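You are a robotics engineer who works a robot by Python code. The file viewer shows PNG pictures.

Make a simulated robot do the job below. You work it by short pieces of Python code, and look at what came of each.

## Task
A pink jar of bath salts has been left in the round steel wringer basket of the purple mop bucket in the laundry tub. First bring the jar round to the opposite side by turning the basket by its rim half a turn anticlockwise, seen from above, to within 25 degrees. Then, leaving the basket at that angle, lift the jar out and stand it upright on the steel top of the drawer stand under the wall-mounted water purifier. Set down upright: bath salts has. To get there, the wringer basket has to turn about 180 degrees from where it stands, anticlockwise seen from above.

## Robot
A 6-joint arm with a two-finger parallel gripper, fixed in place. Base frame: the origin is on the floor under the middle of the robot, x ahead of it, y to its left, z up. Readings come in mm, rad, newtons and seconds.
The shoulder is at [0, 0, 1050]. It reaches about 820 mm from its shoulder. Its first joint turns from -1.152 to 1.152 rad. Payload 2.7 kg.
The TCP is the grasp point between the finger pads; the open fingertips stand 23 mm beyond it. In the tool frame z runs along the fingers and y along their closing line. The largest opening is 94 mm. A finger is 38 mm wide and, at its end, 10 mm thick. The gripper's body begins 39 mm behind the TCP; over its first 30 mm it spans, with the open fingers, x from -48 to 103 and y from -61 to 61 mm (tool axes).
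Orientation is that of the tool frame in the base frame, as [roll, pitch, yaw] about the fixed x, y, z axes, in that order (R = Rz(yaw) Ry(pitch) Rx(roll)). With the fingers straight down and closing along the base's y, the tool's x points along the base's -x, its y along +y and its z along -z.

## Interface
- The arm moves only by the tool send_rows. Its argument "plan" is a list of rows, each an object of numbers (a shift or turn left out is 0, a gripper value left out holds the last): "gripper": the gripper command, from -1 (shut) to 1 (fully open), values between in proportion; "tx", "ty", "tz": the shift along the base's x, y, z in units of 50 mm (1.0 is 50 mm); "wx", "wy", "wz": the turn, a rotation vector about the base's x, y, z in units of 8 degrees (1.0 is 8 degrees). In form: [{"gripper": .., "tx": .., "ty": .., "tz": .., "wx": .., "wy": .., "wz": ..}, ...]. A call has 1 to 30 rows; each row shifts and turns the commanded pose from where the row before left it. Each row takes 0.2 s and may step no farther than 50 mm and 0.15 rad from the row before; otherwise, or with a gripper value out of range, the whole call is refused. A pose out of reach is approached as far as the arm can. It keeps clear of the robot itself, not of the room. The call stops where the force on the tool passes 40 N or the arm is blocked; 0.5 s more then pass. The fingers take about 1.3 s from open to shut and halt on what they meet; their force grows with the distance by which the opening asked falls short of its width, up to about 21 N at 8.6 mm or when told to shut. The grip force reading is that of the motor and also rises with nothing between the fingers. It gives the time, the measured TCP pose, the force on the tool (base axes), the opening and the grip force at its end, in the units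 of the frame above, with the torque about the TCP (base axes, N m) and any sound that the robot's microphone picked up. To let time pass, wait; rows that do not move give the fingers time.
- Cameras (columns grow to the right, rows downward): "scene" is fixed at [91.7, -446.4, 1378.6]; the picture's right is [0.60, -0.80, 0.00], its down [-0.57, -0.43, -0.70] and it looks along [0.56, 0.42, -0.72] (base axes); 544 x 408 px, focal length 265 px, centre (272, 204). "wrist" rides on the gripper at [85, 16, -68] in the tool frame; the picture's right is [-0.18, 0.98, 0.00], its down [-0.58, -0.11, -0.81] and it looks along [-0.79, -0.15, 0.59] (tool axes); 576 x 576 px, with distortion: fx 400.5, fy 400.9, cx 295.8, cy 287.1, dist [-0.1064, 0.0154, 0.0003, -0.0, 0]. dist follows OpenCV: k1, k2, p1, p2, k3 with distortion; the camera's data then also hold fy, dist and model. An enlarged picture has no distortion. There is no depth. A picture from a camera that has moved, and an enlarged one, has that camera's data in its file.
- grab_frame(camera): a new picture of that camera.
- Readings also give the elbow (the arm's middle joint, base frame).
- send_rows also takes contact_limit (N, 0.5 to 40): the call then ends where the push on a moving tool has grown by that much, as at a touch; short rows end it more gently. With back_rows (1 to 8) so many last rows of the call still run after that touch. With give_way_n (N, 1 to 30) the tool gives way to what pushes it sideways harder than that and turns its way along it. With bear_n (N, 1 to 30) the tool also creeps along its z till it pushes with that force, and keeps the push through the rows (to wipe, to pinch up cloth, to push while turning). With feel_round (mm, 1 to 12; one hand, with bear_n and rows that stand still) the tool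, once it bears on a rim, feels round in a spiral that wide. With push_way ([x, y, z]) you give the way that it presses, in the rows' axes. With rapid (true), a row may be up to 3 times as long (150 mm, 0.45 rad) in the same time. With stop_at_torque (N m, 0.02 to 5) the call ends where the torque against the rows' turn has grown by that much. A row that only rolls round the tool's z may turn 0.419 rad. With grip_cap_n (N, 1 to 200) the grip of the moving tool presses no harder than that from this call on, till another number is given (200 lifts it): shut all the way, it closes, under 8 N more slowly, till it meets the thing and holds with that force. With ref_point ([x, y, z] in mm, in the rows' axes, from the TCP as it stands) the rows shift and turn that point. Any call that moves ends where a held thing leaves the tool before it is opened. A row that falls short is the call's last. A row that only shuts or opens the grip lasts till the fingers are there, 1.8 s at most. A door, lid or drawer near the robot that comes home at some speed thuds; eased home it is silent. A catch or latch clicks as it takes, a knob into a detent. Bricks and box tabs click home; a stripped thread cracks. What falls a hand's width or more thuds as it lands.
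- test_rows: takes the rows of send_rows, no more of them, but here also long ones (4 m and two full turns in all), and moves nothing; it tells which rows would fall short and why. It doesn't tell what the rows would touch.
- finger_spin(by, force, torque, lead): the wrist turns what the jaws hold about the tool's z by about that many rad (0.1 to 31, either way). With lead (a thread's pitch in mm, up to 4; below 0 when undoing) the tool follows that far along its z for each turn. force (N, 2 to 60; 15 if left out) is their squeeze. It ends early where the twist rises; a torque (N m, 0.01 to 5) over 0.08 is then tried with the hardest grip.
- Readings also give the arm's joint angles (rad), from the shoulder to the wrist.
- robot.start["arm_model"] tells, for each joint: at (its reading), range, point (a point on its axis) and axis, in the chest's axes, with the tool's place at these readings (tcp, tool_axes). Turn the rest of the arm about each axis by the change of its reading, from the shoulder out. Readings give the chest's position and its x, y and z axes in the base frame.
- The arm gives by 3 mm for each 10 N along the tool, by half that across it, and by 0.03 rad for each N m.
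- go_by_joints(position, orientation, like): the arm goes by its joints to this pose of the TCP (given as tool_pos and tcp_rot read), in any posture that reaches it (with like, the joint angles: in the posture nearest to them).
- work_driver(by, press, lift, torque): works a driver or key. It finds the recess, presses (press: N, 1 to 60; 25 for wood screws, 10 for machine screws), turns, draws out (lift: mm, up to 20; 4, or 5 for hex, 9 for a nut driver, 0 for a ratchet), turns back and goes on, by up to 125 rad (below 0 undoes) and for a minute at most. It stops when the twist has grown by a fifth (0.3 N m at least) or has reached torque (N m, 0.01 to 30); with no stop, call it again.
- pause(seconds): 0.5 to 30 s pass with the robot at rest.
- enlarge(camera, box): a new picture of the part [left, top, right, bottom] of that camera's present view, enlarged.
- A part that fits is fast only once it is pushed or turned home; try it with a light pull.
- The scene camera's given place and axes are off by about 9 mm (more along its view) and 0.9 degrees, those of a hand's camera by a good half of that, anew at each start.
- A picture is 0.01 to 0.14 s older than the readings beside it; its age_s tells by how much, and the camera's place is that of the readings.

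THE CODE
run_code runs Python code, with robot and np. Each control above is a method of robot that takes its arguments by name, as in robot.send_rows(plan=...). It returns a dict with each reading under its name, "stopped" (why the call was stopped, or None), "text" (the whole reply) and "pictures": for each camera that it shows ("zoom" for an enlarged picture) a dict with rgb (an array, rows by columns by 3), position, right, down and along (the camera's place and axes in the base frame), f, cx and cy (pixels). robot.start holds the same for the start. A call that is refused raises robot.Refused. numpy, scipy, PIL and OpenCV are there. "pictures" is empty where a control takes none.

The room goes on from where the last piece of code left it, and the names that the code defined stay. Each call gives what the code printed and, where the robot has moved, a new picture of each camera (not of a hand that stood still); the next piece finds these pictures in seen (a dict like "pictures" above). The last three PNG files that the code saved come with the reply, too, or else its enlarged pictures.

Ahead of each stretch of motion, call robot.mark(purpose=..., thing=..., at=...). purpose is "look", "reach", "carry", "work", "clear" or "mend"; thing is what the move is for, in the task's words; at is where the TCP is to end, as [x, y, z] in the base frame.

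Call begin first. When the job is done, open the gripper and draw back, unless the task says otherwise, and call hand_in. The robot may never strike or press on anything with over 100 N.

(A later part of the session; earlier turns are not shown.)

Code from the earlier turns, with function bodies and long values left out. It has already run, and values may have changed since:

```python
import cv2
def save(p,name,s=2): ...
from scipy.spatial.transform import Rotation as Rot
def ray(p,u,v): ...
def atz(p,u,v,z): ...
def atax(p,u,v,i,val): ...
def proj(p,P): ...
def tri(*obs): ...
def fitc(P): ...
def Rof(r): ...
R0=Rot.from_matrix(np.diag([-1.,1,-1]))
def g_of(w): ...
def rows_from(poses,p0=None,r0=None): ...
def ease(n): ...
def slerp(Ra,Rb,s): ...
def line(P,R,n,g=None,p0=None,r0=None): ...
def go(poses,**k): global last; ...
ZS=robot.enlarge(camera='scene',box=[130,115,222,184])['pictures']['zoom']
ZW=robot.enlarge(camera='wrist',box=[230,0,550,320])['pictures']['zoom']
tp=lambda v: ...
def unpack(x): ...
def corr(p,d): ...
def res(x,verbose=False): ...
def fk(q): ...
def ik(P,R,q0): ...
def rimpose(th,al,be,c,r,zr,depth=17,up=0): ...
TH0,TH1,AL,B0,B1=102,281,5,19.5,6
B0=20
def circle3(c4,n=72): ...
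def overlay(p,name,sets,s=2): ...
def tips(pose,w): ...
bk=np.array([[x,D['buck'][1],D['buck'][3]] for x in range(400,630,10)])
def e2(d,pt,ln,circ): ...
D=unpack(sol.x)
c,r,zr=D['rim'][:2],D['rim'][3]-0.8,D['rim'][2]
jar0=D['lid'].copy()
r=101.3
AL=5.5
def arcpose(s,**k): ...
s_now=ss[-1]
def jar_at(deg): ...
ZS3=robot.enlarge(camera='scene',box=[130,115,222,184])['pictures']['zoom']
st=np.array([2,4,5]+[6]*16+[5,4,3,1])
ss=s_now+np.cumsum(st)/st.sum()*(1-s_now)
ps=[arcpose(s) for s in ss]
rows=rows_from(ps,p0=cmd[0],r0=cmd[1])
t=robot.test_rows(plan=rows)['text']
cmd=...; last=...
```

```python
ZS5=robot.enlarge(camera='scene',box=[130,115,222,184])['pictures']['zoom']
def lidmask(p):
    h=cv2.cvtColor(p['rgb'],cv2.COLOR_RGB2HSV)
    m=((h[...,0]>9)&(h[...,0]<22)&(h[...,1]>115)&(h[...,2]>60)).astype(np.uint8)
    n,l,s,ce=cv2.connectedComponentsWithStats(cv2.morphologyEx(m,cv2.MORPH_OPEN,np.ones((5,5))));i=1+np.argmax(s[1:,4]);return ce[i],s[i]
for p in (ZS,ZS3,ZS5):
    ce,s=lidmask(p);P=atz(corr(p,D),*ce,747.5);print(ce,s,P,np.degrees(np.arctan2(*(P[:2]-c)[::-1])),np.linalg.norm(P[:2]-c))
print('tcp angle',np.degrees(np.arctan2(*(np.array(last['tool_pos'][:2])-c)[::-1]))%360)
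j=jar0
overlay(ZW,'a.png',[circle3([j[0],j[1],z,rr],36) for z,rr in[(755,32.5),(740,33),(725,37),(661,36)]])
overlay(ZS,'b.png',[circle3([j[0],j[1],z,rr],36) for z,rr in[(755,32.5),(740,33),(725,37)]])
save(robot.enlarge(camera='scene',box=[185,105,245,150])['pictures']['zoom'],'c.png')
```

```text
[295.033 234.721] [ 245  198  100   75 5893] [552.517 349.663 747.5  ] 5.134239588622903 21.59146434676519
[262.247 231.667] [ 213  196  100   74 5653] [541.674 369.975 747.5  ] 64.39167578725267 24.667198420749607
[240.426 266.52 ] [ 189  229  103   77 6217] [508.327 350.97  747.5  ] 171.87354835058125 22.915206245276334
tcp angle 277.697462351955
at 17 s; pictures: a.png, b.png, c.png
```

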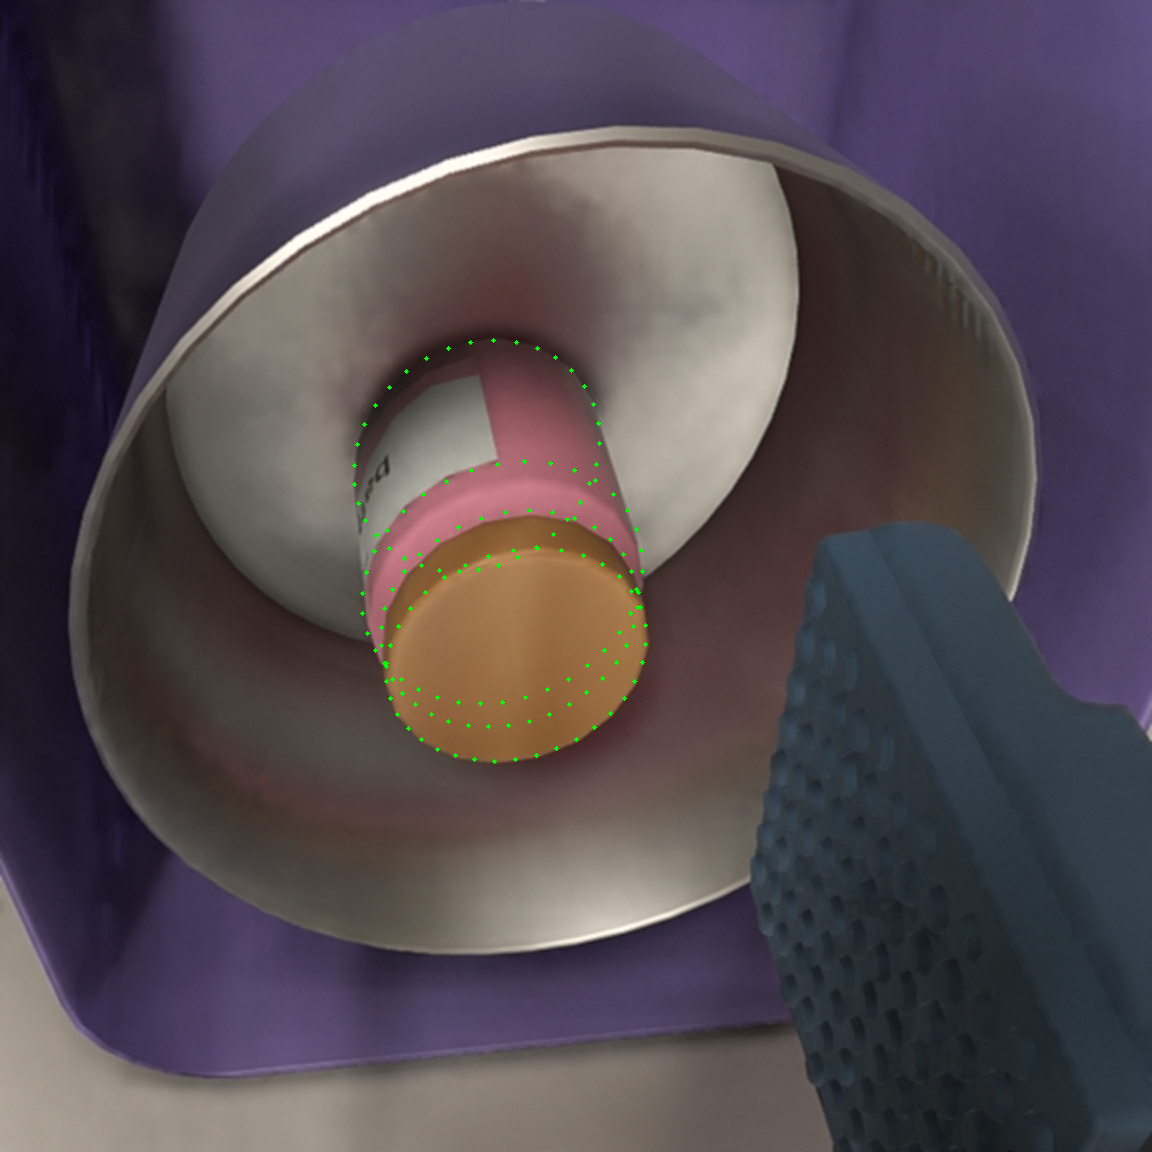

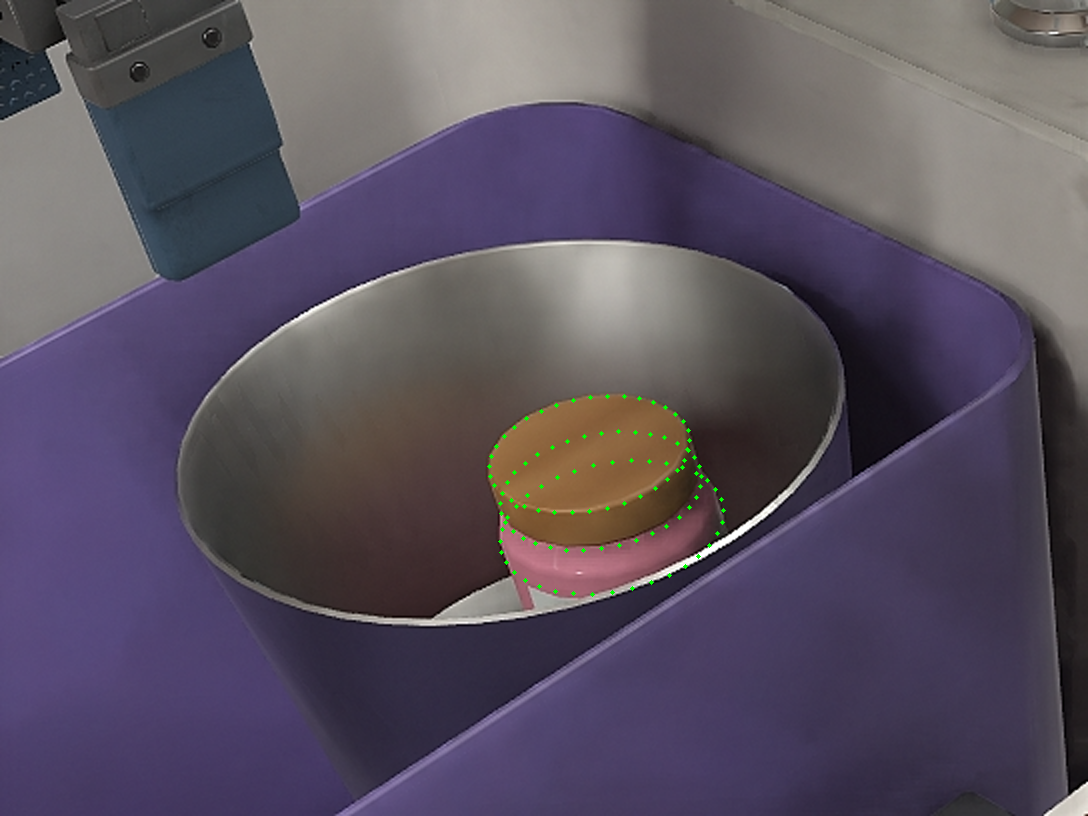

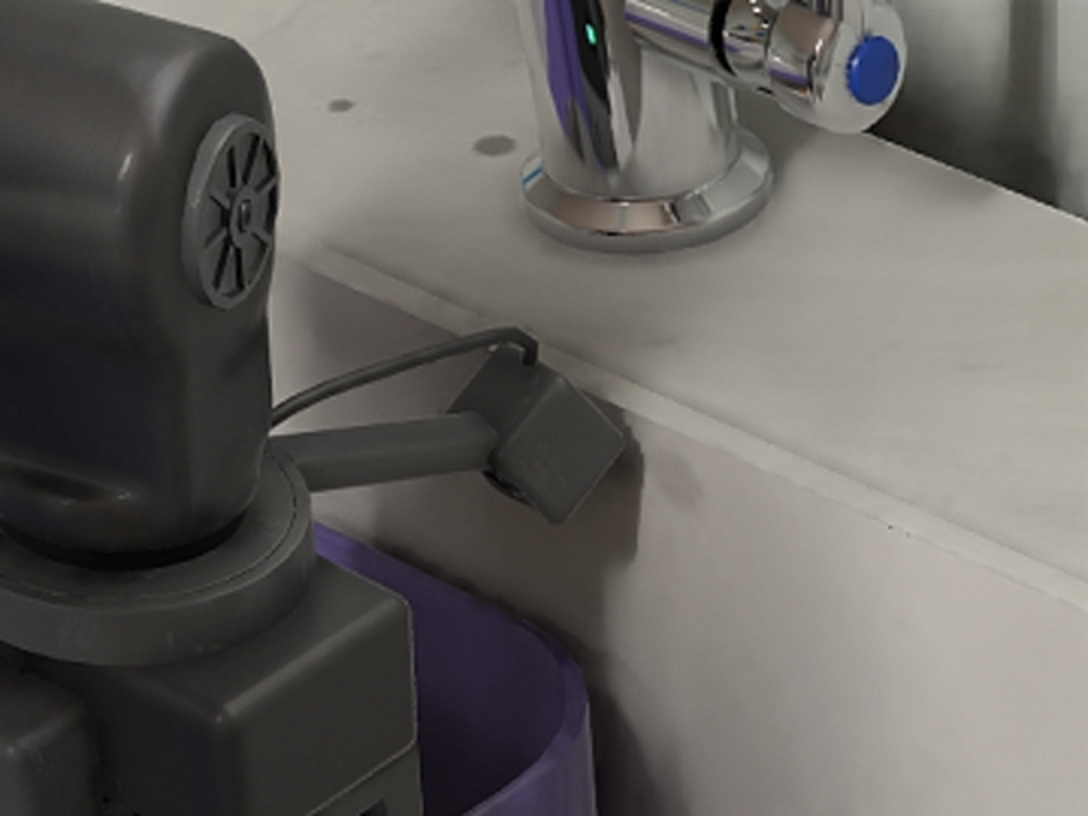

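```python
J=np.array([508.8,348.7])
Rj=Rot.from_rotvec([0,0,np.pi])*Rot.from_rotvec([0,np.radians(10),0])*R0
print(Rj.as_matrix())
Pj=np.r_[J-[2,0],735]
p=np.array(last['tool_pos']);Rc=Rof(last)
up=[(p,Rc,g_of(18)),(p+[-2,-0.6,6],Rc),(p+[-5,-1.8,18],Rc),(p+[-8,-2,33],Rc)]
def bez(pts,n,e=True):
    pts=[np.array(x,float) for x in pts];out=[]
    for s in (ease(n) if e else np.arange(1,n+1)/n):
        q=pts
        while len(q)>1: q=[a+(b-a)*s for a,b in zip(q,q[1:])]
        out.append((q[0],s))
    return out
a=up[-1][0];Pa=Pj+[0,0,68]
over=[(P,slerp(Rc,Rj,s),1 if i>=1 else None) for i,(P,s) in enumerate(bez([a,a+[-8,5,28],Pa+[0,-10,50],Pa],9,e=False))]
q=np.array(last['joint angles'])
for o in over[::2]+[(Pj,Rj)]:
    q,e=ik(o[0],o[1],q);print(o[0],q,round(e,1))
t=robot.test_rows(plan=rows_from(up+over+[(Pj,Rj)]))['text'];print(t)
if 'every row' in t:
    robot.mark(purpose='clear',thing='rim of the wringer basket',at=a.tolist())
    go(up)
    if not last['stopped']:
        robot.mark(purpose='reach',thing='pink jar of bath salts',at=Pj.tolist())
        last=robot.send_rows(plan=rows_from(over,p0=a,r0=Rc));print(last['text']);cmd=over[-1]
        W5=robot.grab_frame(camera='wrist')['pictures']['wrist'];W5['pose']=(np.array(last['tool_pos']),Rof(last))
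        overlay(W5,'a.png',[circle3(D['rim']),circle3([*J,755.2,32.5],24),circle3([*J,661,36],24)])
```

```text
[[ 0.985 -0.     0.174]
 [-0.    -1.    -0.   ]
 [ 0.174  0.    -0.985]]
[533.471 249.737 828.438] [-0.484  1.16   0.     0.97   0.138  1.011 -2.832] 0.0
[525.319 272.033 839.148] [-0.539  1.117  0.     1.027  0.081  0.951 -2.725] 0.0
[516.593 303.07  839.883] [-0.607  1.116  0.     1.037  0.012  0.904 -2.592] 0.0
[509.639 332.181 828.536] [-0.67   1.152  0.     1.016 -0.068  0.863 -2.455] 0.0
[506.8 348.7 803. ] [-0.711  1.216  0.     0.992 -0.158  0.807 -2.329] 0.0
[506.8 348.7 735. ] [-0.711  1.381  0.     0.886 -0.167  0.749 -2.315] 0.0
every row is in reach
clock: 19.1
tool_pos: [536.3, 245.2, 819.2]
tcp_rot: [-3.023, 0.079, 0.127]
force: [-0.3, 0.1, -0.2]
ft_torque: [-0.02, -0.02, 0.01]
width: 18.2
finger_force: 0.0
joint angles: [-0.469, 1.216, 0.0, 0.89, 0.157, 1.073, -2.873]
elbow: [275.9, 136.5, 1136.6]
joints allow a turn about the tool's z of: [5.76, 0.0]
chest position: [-0.3, 1.0, 1049.0]
chest axes: [[1.0, 0.0, 0.0], [0.0, 1.0, 0.0], [0.0, 0.0, 1.0]]
stops so far: 1, the hardest at 46 N
clock: 21.4
tool_pos: [507.0, 349.8, 801.8]
tcp_rot: [3.139, -0.158, 0.01]
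force: [0.1, 1.0, 0.3]
ft_torque: [0.02, -0.02, 0.05]
width: 93.5
finger_force: 0.1
joint angles: [-0.71, 1.23, 0.0, 0.965, -0.141, 0.833, -2.351]
elbow: [235.6, 203.2, 1128.4]
joints allow a turn about the tool's z of: [5.236, -0.524]
chest position: [-0.3, 1.0, 1049.0]
chest axes: [[1.0, 0.0, 0.0], [0.0, 1.0, 0.0], [0.0, 0.0, 1.0]]
stops so far: 1, the hardest at 46 N
at 21 s; pictures: scene, wrist, a.png
```

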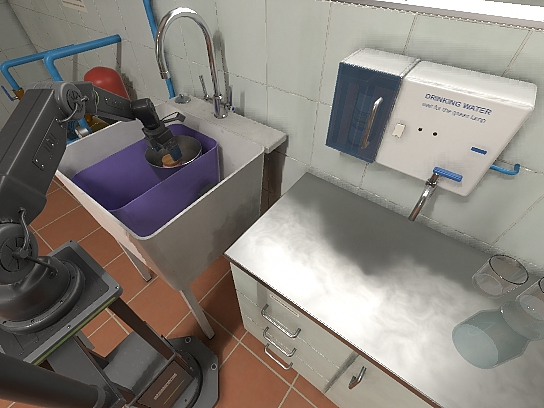

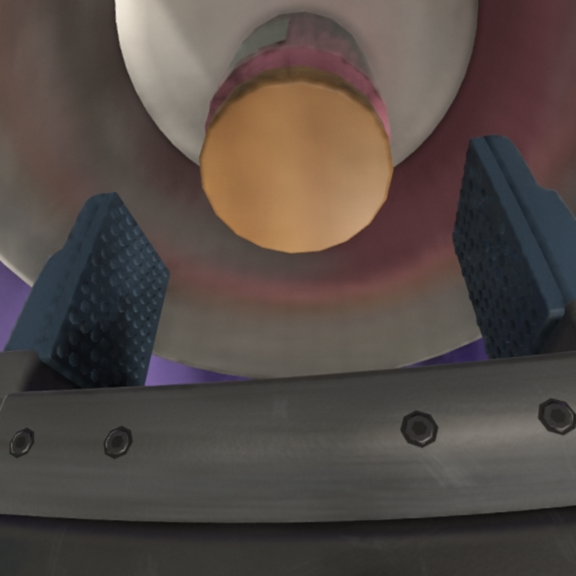

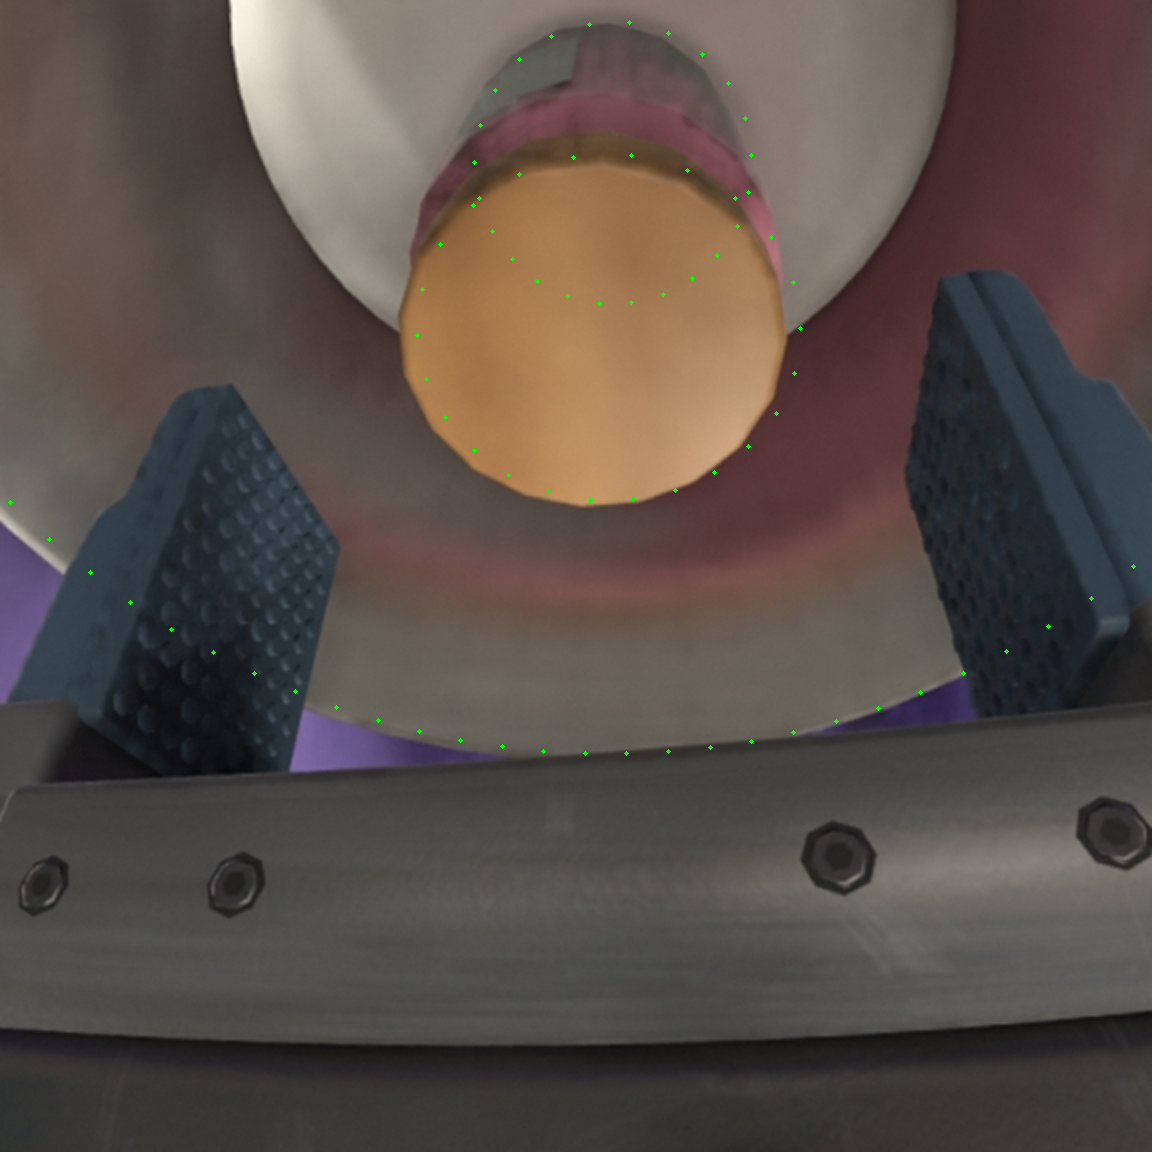

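```python
c5=corr(W5,D)
l5=np.array([(400,325),(415,272),(460,212),(530,172),(600,162),(680,180),(745,232),(785,335),(772,400),(705,475),(590,506),(478,470),(412,390)])/2
Jw,rr,_=fitc(np.array([atz(c5,u,v,755.2) for u,v in l5]));print(Jw,rr)
def oncyl(p,u,v,ce,r_):
    o,d=ray(p,u,v);a=d[:2]@d[:2];b=2*d[:2]@(o[:2]-ce);cc=(o[:2]-ce)@(o[:2]-ce)-r_*r_
    P=o+d*(-b-np.sqrt(b*b-4*a*cc))/(2*a);return np.degrees(np.arctan2(*(P[:2]-ce)[::-1])),P[2]
print('label corner before/after',oncyl(corr(ZW,D),497/2,460/2,jar0[:2],36.7),oncyl(c5,573/2,79/2,Jw,36.7))
Pj=np.r_[Jw-[2,0.3],735]
d=Pj-np.array(last['tool_pos'])
go([(np.array(last['tool_pos'])+d*s,Rof(last)) for s in ease(7)])
```

```text
[507.91  351.505] 32.716098819462914
label corner before/after (np.float64(179.73330047262468), np.float64(722.886565975924)) (np.float64(-2.5229560255273693), np.float64(718.491785674375))
clock: 23.3
tool_pos: [505.6, 351.1, 736.3]
tcp_rot: [3.139, -0.158, 0.012]
force: [-0.6, 0.2, -0.4]
ft_torque: [0.02, 0.01, -0.01]
width: 93.5
finger_force: 0.1
joint angles: [-0.716, 1.391, 0.0, 0.862, -0.15, 0.773, -2.337]
elbow: [245.3, 209.6, 1077.2]
joints allow a turn about the tool's z of: [5.236, -0.698]
chest position: [-0.3, 1.0, 1049.0]
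chest axes: [[1.0, 0.0, 0.0], [0.0, 1.0, 0.0], [0.0, 0.0, 1.0]]
stops so far: 1, the hardest at 46 N
at 23 s; pictures: scene, wrist
```

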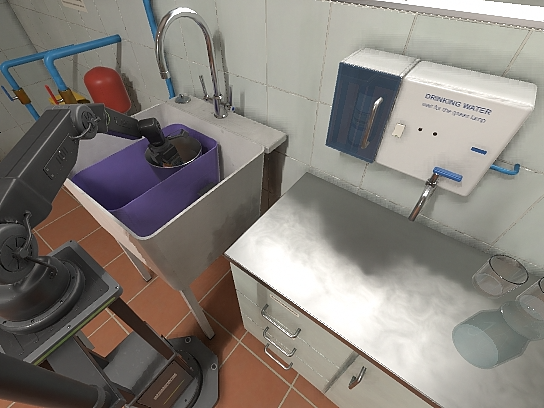

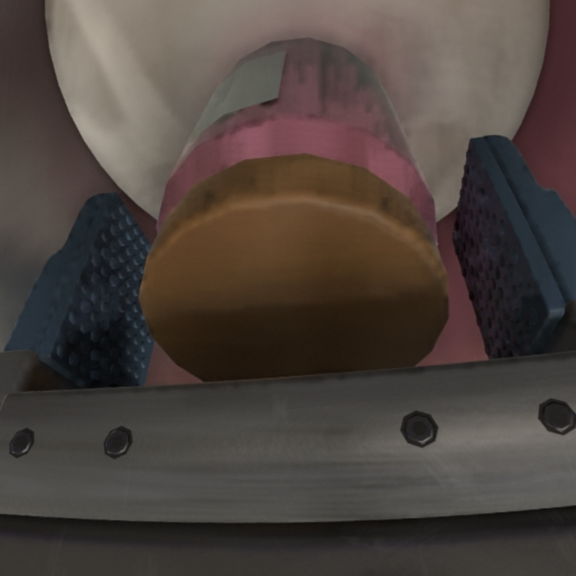

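```python
last=robot.send_rows(plan=[dict(gripper=-1),dict()],grip_cap_n=200);print(last['text'])
Pg=np.array(last['tool_pos']);Rg=Rof(last);hb=Pg[2]-660.3
Rp=Rot.from_rotvec([0,0,np.radians(-62)])*Rg
Pp=np.array([490,-270,716.4+hb+22])
from scipy.interpolate import PchipInterpolator
way=np.array([Pg,Pg+[0,0,60],Pg+[-2,-1,125],[478,338,905],[440,280,930],[435,180,960],[450,50,975],[470,-90,965],[485,-215,915],Pp+[0,5,30],Pp])
L=np.r_[0,np.cumsum(np.linalg.norm(np.diff(way,axis=0),axis=1))];sp=PchipInterpolator(L,way)
def carry(l): return sp(l),slerp(Rg,Rp,float(np.clip((l-L[3])/(L[-2]-L[3]),0,1)))
from scipy.spatial.distance import cdist
tap=np.array([[548,285,z] for z in range(1050,1135,8)]+[[640-92*np.cos(a),285,1130+92*np.sin(a)] for a in np.linspace(0,np.pi,30)])
q=np.array(last['joint angles'])
for l in np.linspace(0,L[-1],26):
    P,R=carry(l);q,e=ik(P,R,q);pts=fk(q)[2]
    cam=P+R.apply([[98,18,-78]]);wr=P+R.apply([[0,0,-z] for z in range(110,180,10)]);body=P+R.apply([[0,0,-70]])
    fa=pts[4]+np.outer(np.linspace(0,220,12),(lambda v:v/np.linalg.norm(v))(pts[5]+48.6*np.array([np.sin(q[0]),np.cos(q[0]),0])-pts[4]))
    print(P.round(),'bottom',round(P[2]-hb),q[[0,3,5,6]],'tap gap cam/wrist/body/forearm',[round(cdist(a,tap).min()-14-k) for a,k in((cam,32),(wr,45),(body,75),(fa,40))])
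```

```text
clock: 24.7
tool_pos: [505.5, 351.1, 736.1]
tcp_rot: [3.139, -0.158, 0.005]
force: [0.4, -0.4, -1.2]
mean force: [-0.08, -0.05, -0.05]
ft_torque: [-0.01, 0.03, -0.02]
width: 70.5
finger_force: 20.9
joint angles: [-0.716, 1.391, 0.0, 0.862, -0.152, 0.775, -2.33]
elbow: [245.3, 209.6, 1077.2]
joints allow a turn about the tool's z of: [5.236, -0.698]
chest position: [-0.3, 1.0, 1049.0]
chest axes: [[1.0, 0.0, 0.0], [0.0, 1.0, 0.0], [0.0, 0.0, 1.0]]
stops so far: 1, the hardest at 46 N
[506. 351. 736.] bottom 660 [-0.713  0.86   0.779 -2.333] tap gap cam/wrist/body/forearm [185, 116, 170, 134]
[506. 351. 771.] bottom 696 [-0.713  0.926  0.803 -2.338] tap gap cam/wrist/body/forearm [151, 88, 137, 118]
[505. 351. 807.] bottom 731 [-0.713  0.971  0.839 -2.345] tap gap cam/wrist/body/forearm [118, 63, 105, 105]
[504. 351. 843.] bottom 767 [-0.714  1.005  0.883 -2.353] tap gap cam/wrist/body/forearm [85, 45, 73, 95]
[499. 348. 876.] bottom 800 [-0.717  1.058  0.913 -2.354] tap gap cam/wrist/body/forearm [54, 40, 47, 93]
[478. 338. 905.] bottom 829 [-0.727  1.21   0.889 -2.339] tap gap cam/wrist/body/forearm [20, 47, 34, 103]
[457. 316. 918.] bottom 843 [-0.725  1.385  0.835 -2.271] tap gap cam/wrist/body/forearm [-5, 56, 35, 111]
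[441. 284. 929.] bottom 853 [-0.7    1.546  0.784 -2.224] tap gap cam/wrist/body/forearm [2, 66, 40, 115]
[438. 252. 940.] bottom 864 [-0.655  1.632  0.77  -2.207] tap gap cam/wrist/body/forearm [27, 72, 43, 112]
[436. 218. 951.] bottom 875 [-0.601  1.708  0.761 -2.203] tap gap cam/wrist/body/forearm [63, 85, 53, 112]
[435. 183. 960.] bottom 884 [-0.54   1.769  0.753 -2.206] tap gap cam/wrist/body/forearm [101, 103, 71, 117]
[437. 148. 965.] bottom 890 [-0.473  1.812  0.747 -2.216] tap gap cam/wrist/body/forearm [139, 124, 92, 124]
[441. 113. 970.] bottom 895 [-0.398  1.833  0.749 -2.236] tap gap cam/wrist/body/forearm [177, 147, 116, 135]
[446.  78. 974.] bottom 898 [-0.32   1.84   0.752 -2.261] tap gap cam/wrist/body/forearm [215, 172, 142, 150]
[451.  44. 975.] bottom 899 [-0.242  1.839  0.752 -2.286] tap gap cam/wrist/body/forearm [253, 199, 170, 169]
[456.   8. 974.] bottom 898 [-0.162  1.828  0.751 -2.312] tap gap cam/wrist/body/forearm [292, 227, 200, 192]
[461. -27. 972.] bottom 896 [-0.083  1.806  0.753 -2.337] tap gap cam/wrist/body/forearm [330, 256, 231, 217]
[466. -62. 968.] bottom 893 [-0.006  1.773  0.756 -2.361] tap gap cam/wrist/body/forearm [368, 286, 263, 245]
[471. -96. 964.] bottom 888 [ 0.066  1.731  0.762 -2.38 ] tap gap cam/wrist/body/forearm [405, 316, 294, 273]
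[ 475. -131.  956.] bottom 880 [ 0.138  1.682  0.764 -2.397] tap gap cam/wrist/body/forearm [443, 348, 327, 304]
[ 479. -165.  943.] bottom 868 [ 0.206  1.624  0.76  -2.409] tap gap cam/wrist/body/forearm [480, 379, 361, 336]
[ 483. -197.  927.] bottom 851 [ 0.264  1.563  0.755 -2.41 ] tap gap cam/wrist/body/forearm [514, 409, 392, 363]
[ 486. -223.  908.] bottom 833 [ 0.311  1.504  0.746 -2.397] tap gap cam/wrist/body/forearm [544, 433, 420, 384]
[ 489. -247.  881.] bottom 805 [ 0.351  1.44   0.726 -2.373] tap gap cam/wrist/body/forearm [573, 455, 447, 401]
[ 490. -264.  849.] bottom 773 [ 0.377  1.385  0.696 -2.332] tap gap cam/wrist/body/forearm [596, 472, 470, 412]
[ 490. -270.  814.] bottom 738 [ 0.388  1.353  0.648 -2.322] tap gap cam/wrist/body/forearm [609, 481, 485, 416]
at 25 s; pictures: scene, wrist
```

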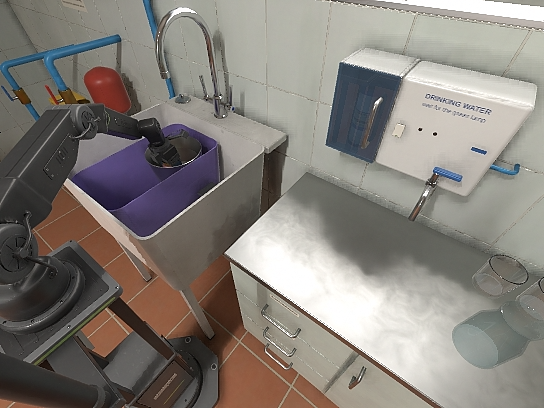

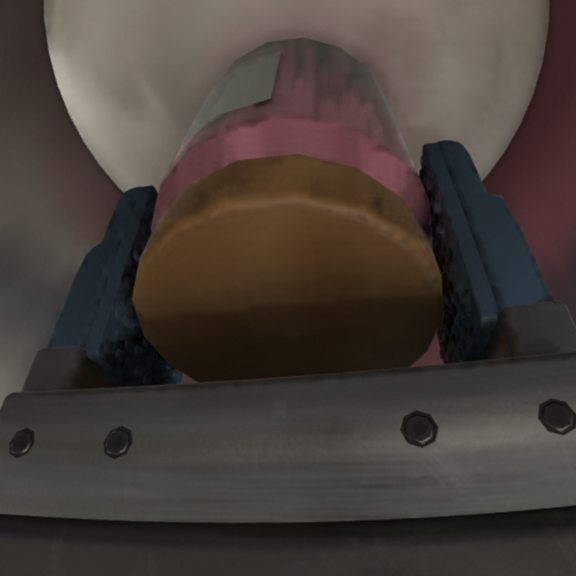

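```python
Pp=np.array([490,-270,716.4+hb+25])
way=np.array([Pg,Pg+[0,0,60],[501,352,858],[472,354,891],[418,342,899],[382,285,908],[388,180,948],[420,65,976],[460,-85,968],[484,-215,918],Pp+[0,5,32],Pp])
L=np.r_[0,np.cumsum(np.linalg.norm(np.diff(way,axis=0),axis=1))];sp=PchipInterpolator(L,way)
def carry(l): return sp(l),slerp(Rg,Rp,float(np.clip((l-L[4])/(L[-2]-L[4]),0,1)))
st=np.array([6,14,22,28]+[30]*7+[34,38]+[42]*11+[38,34,28,22,15,7],float);ls=np.cumsum(st)/st.sum()*L[-1]
ps=[carry(l) for l in ls];q=np.array(last['joint angles']);gaps=[]
for P,R in ps:
    cam=P+R.apply([[98,18,-78]]);wr=P+R.apply([[0,0,-z] for z in range(110,180,10)]);body=P+R.apply([[0,0,-70]])
    gaps.append([round(cdist(a,tap).min()-14-k) for a,k in((cam,32),(wr,45),(body,75))])
print(len(ps),np.min(gaps,0),np.diff(ls).max())
t=robot.test_rows(plan=rows_from(ps))['text'];print(t)
if 'every row' in t and np.min(gaps)>30:
    robot.mark(purpose='carry',thing='pink jar of bath salts',at=(Pp-[0,0,25]).tolist())
    go(ps)
    W6=robot.grab_frame(camera='wrist')['pictures']['wrist'];W6['pose']=(np.array(last['tool_pos']),Rof(last))
    Z6=robot.enlarge(camera='scene',box=[255,170,415,290])['pictures']['zoom']
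    jc=np.array(last['tool_pos'])+(Rof(last)*Rg.inv()).apply(np.r_[Jw,660.3]-Pg);print(jc,(Rof(last)*Rg.inv()).apply([0,0,1]))
    overlay(Z6,'a.png',[circle3([jc[0],jc[1],jc[2]+h,rr],24) for h,rr in[(0,36),(95,32.5)]])
```

```text
30 [35 44 52] 41.18973971023604
every row is in reach
clock: 31.1
tool_pos: [489.6, -270.6, 815.4]
tcp_rot: [3.135, -0.162, -1.077]
force: [0.9, 0.8, -4.4]
ft_torque: [0.02, 0.02, 0.0]
width: 70.5
finger_force: 21.1
joint angles: [0.386, 1.025, 0.0, 1.358, -0.18, 0.646, -2.313]
elbow: [267.5, -106.7, 1189.0]
joints allow a turn about the tool's z of: [5.236, -0.698]
chest position: [-0.2, 1.0, 1049.0]
chest axes: [[1.0, 0.0, -0.0001], [0.0, 1.0, 0.0], [0.0001, 0.0, 1.0]]
stops so far: 1, the hardest at 46 N
[ 490.968 -272.947  739.609] [0.002 0.005 1.   ]
at 31 s; pictures: scene, wrist, a.png
```

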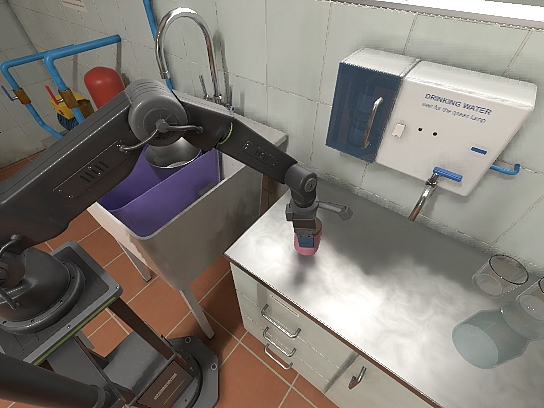

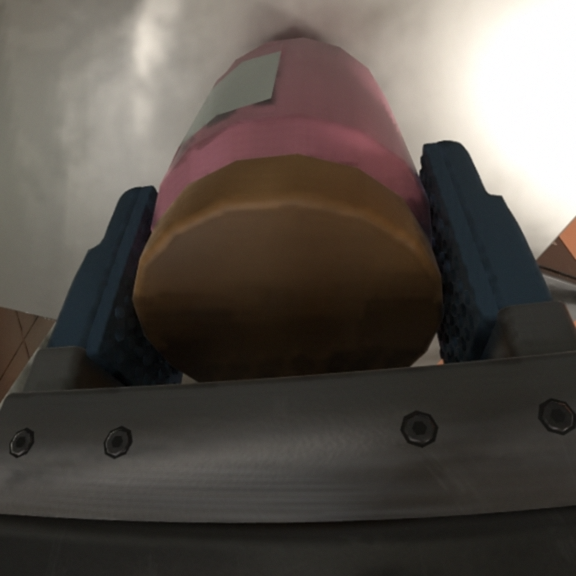

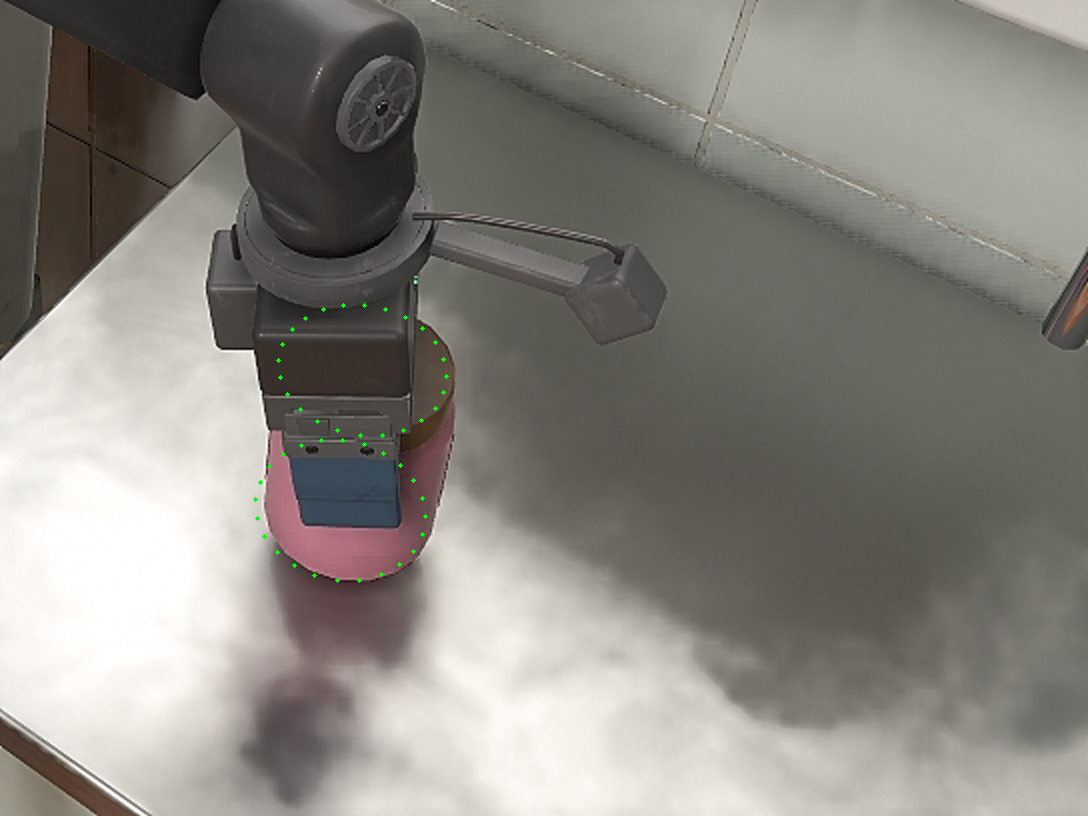

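```python
last=robot.send_rows(plan=[dict(tz=-d/50) for d in [4,5,4,3]+[2]*11],contact_limit=3.5);print(last['text'])
```

```text
clock: 33.1
tool_pos: [491.0, -271.1, 797.6]
tcp_rot: [3.134, -0.16, -1.075]
force: [-0.2, -0.2, -2.5]
ft_torque: [0.06, 0.04, 0.0]
width: 70.5
finger_force: 20.5
joint angles: [0.386, 1.065, 0.0, 1.342, -0.185, 0.621, -2.307]
elbow: [271.8, -111.4, 1177.6]
joints allow a turn about the tool's z of: [5.236, -0.698]
chest position: [-0.3, 1.0, 1049.0]
chest axes: [[1.0, 0.0, 0.0], [0.0, 1.0, 0.0], [0.0, 0.0, 1.0]]
stops so far: 1, the hardest at 46 N
stopped in row 8: the force on the tool changed by as much as was asked; the commanded pose now lies on the row's line, as far along as the tool got
at 33 s; pictures: scene, wrist
```

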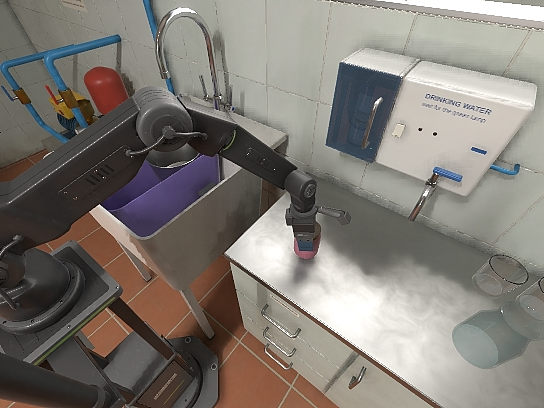

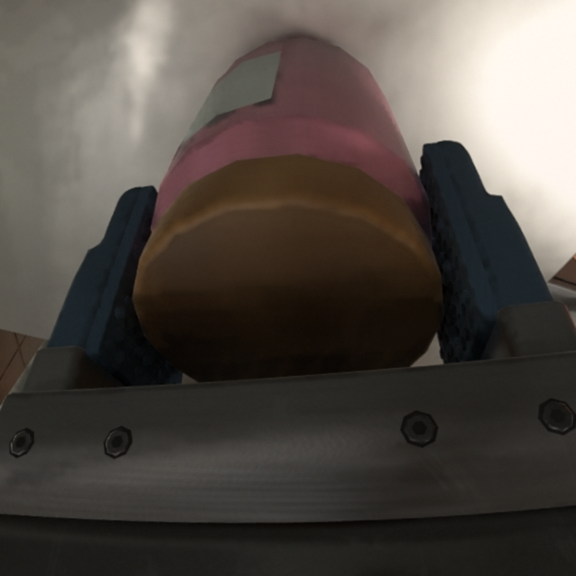

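```python
p=np.array(last['tool_pos']);Rc=Rof(last);Pe=p+[-25,25,125]
robot.mark(purpose='clear',thing='pink jar of bath salts',at=Pe.tolist())
p1=p-[0,0,0.8]
go([(p1,Rc),(p1,Rc,1)]+[(P,Rc) for P,s in bez([p1,p1+[0,0,50],p1+[0,0,100],Pe],8)])
Z7=robot.enlarge(camera='scene',box=[255,190,375,280])['pictures']['zoom'];save(Z7,'a.png')
Z8=robot.enlarge(camera='scene',box=[130,115,222,184])['pictures']['zoom'];overlay(Z8,'b.png',[circle3(D['rim']),bk])
```

```text
clock: 36.1
tool_pos: [462.7, -246.3, 925.4]
tcp_rot: [3.136, -0.163, -1.075]
force: [-0.4, -1.2, 0.3]
ft_torque: [0.03, -0.01, 0.02]
width: 93.4
finger_force: 0.1
joint angles: [0.358, 0.719, 0.0, 1.55, -0.161, 0.761, -2.313]
elbow: [217.2, -82.3, 1270.4]
joints allow a turn about the tool's z of: [5.236, -0.698]
chest position: [-0.3, 1.0, 1049.0]
chest axes: [[1.0, 0.0, 0.0], [0.0, 1.0, 0.0], [0.0, 0.0, 1.0]]
stops so far: 1, the hardest at 46 N
at 36 s; pictures: scene, wrist, a.png, b.png
```

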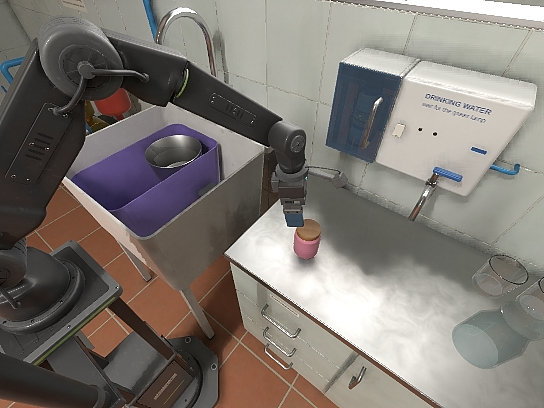

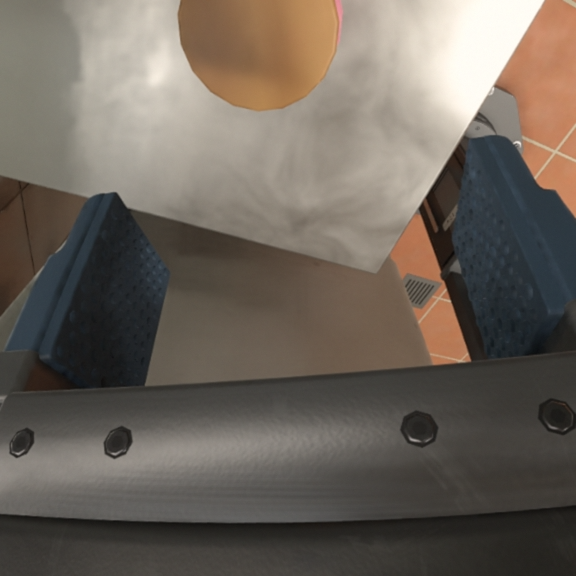

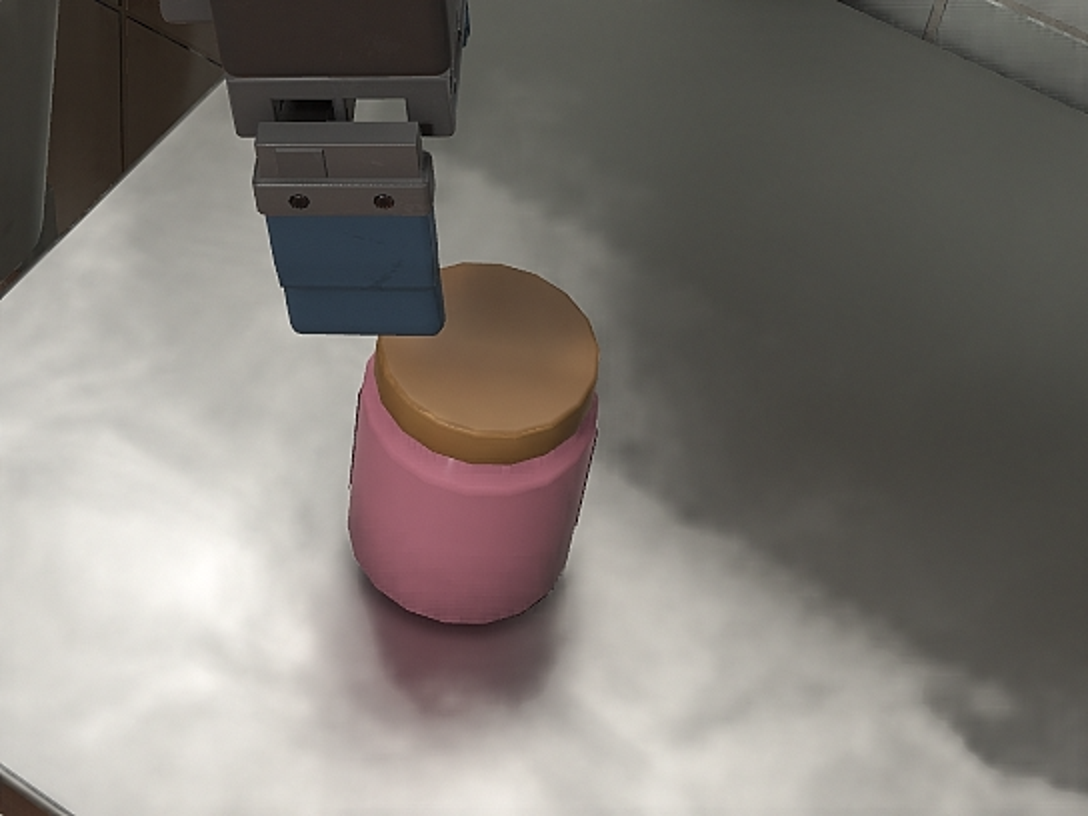

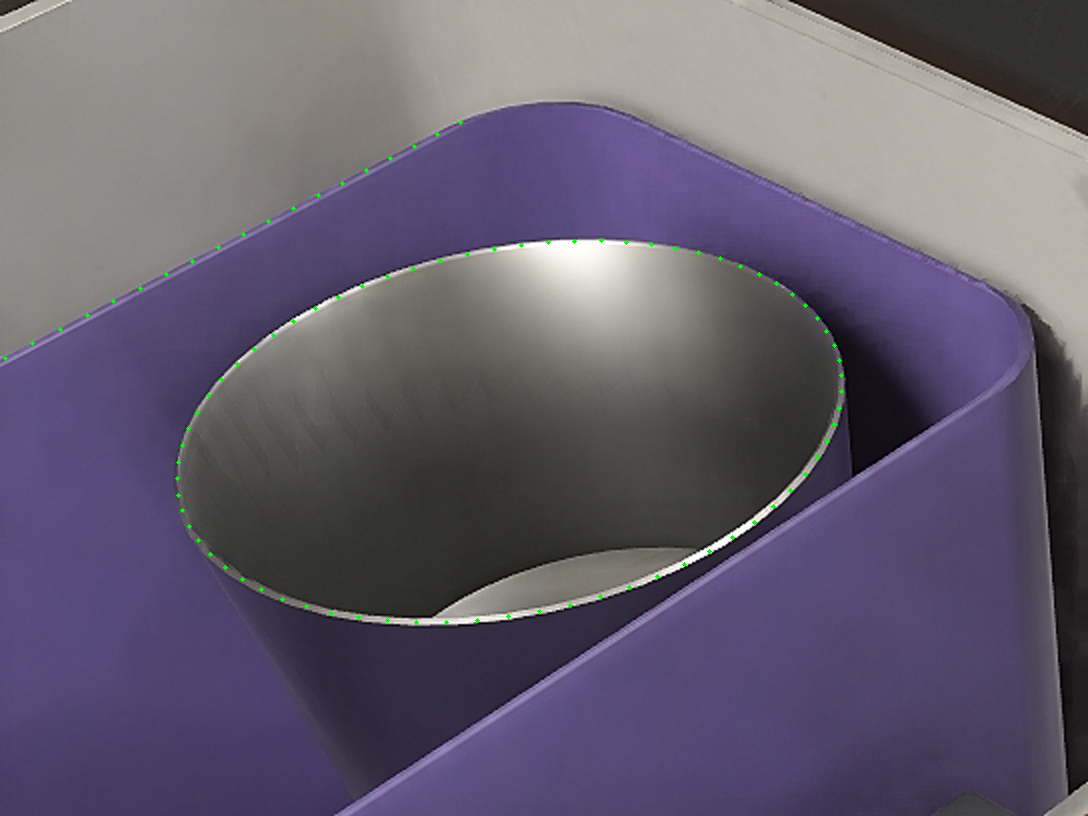

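Request:
hand_in()

```text
Handed in.
```

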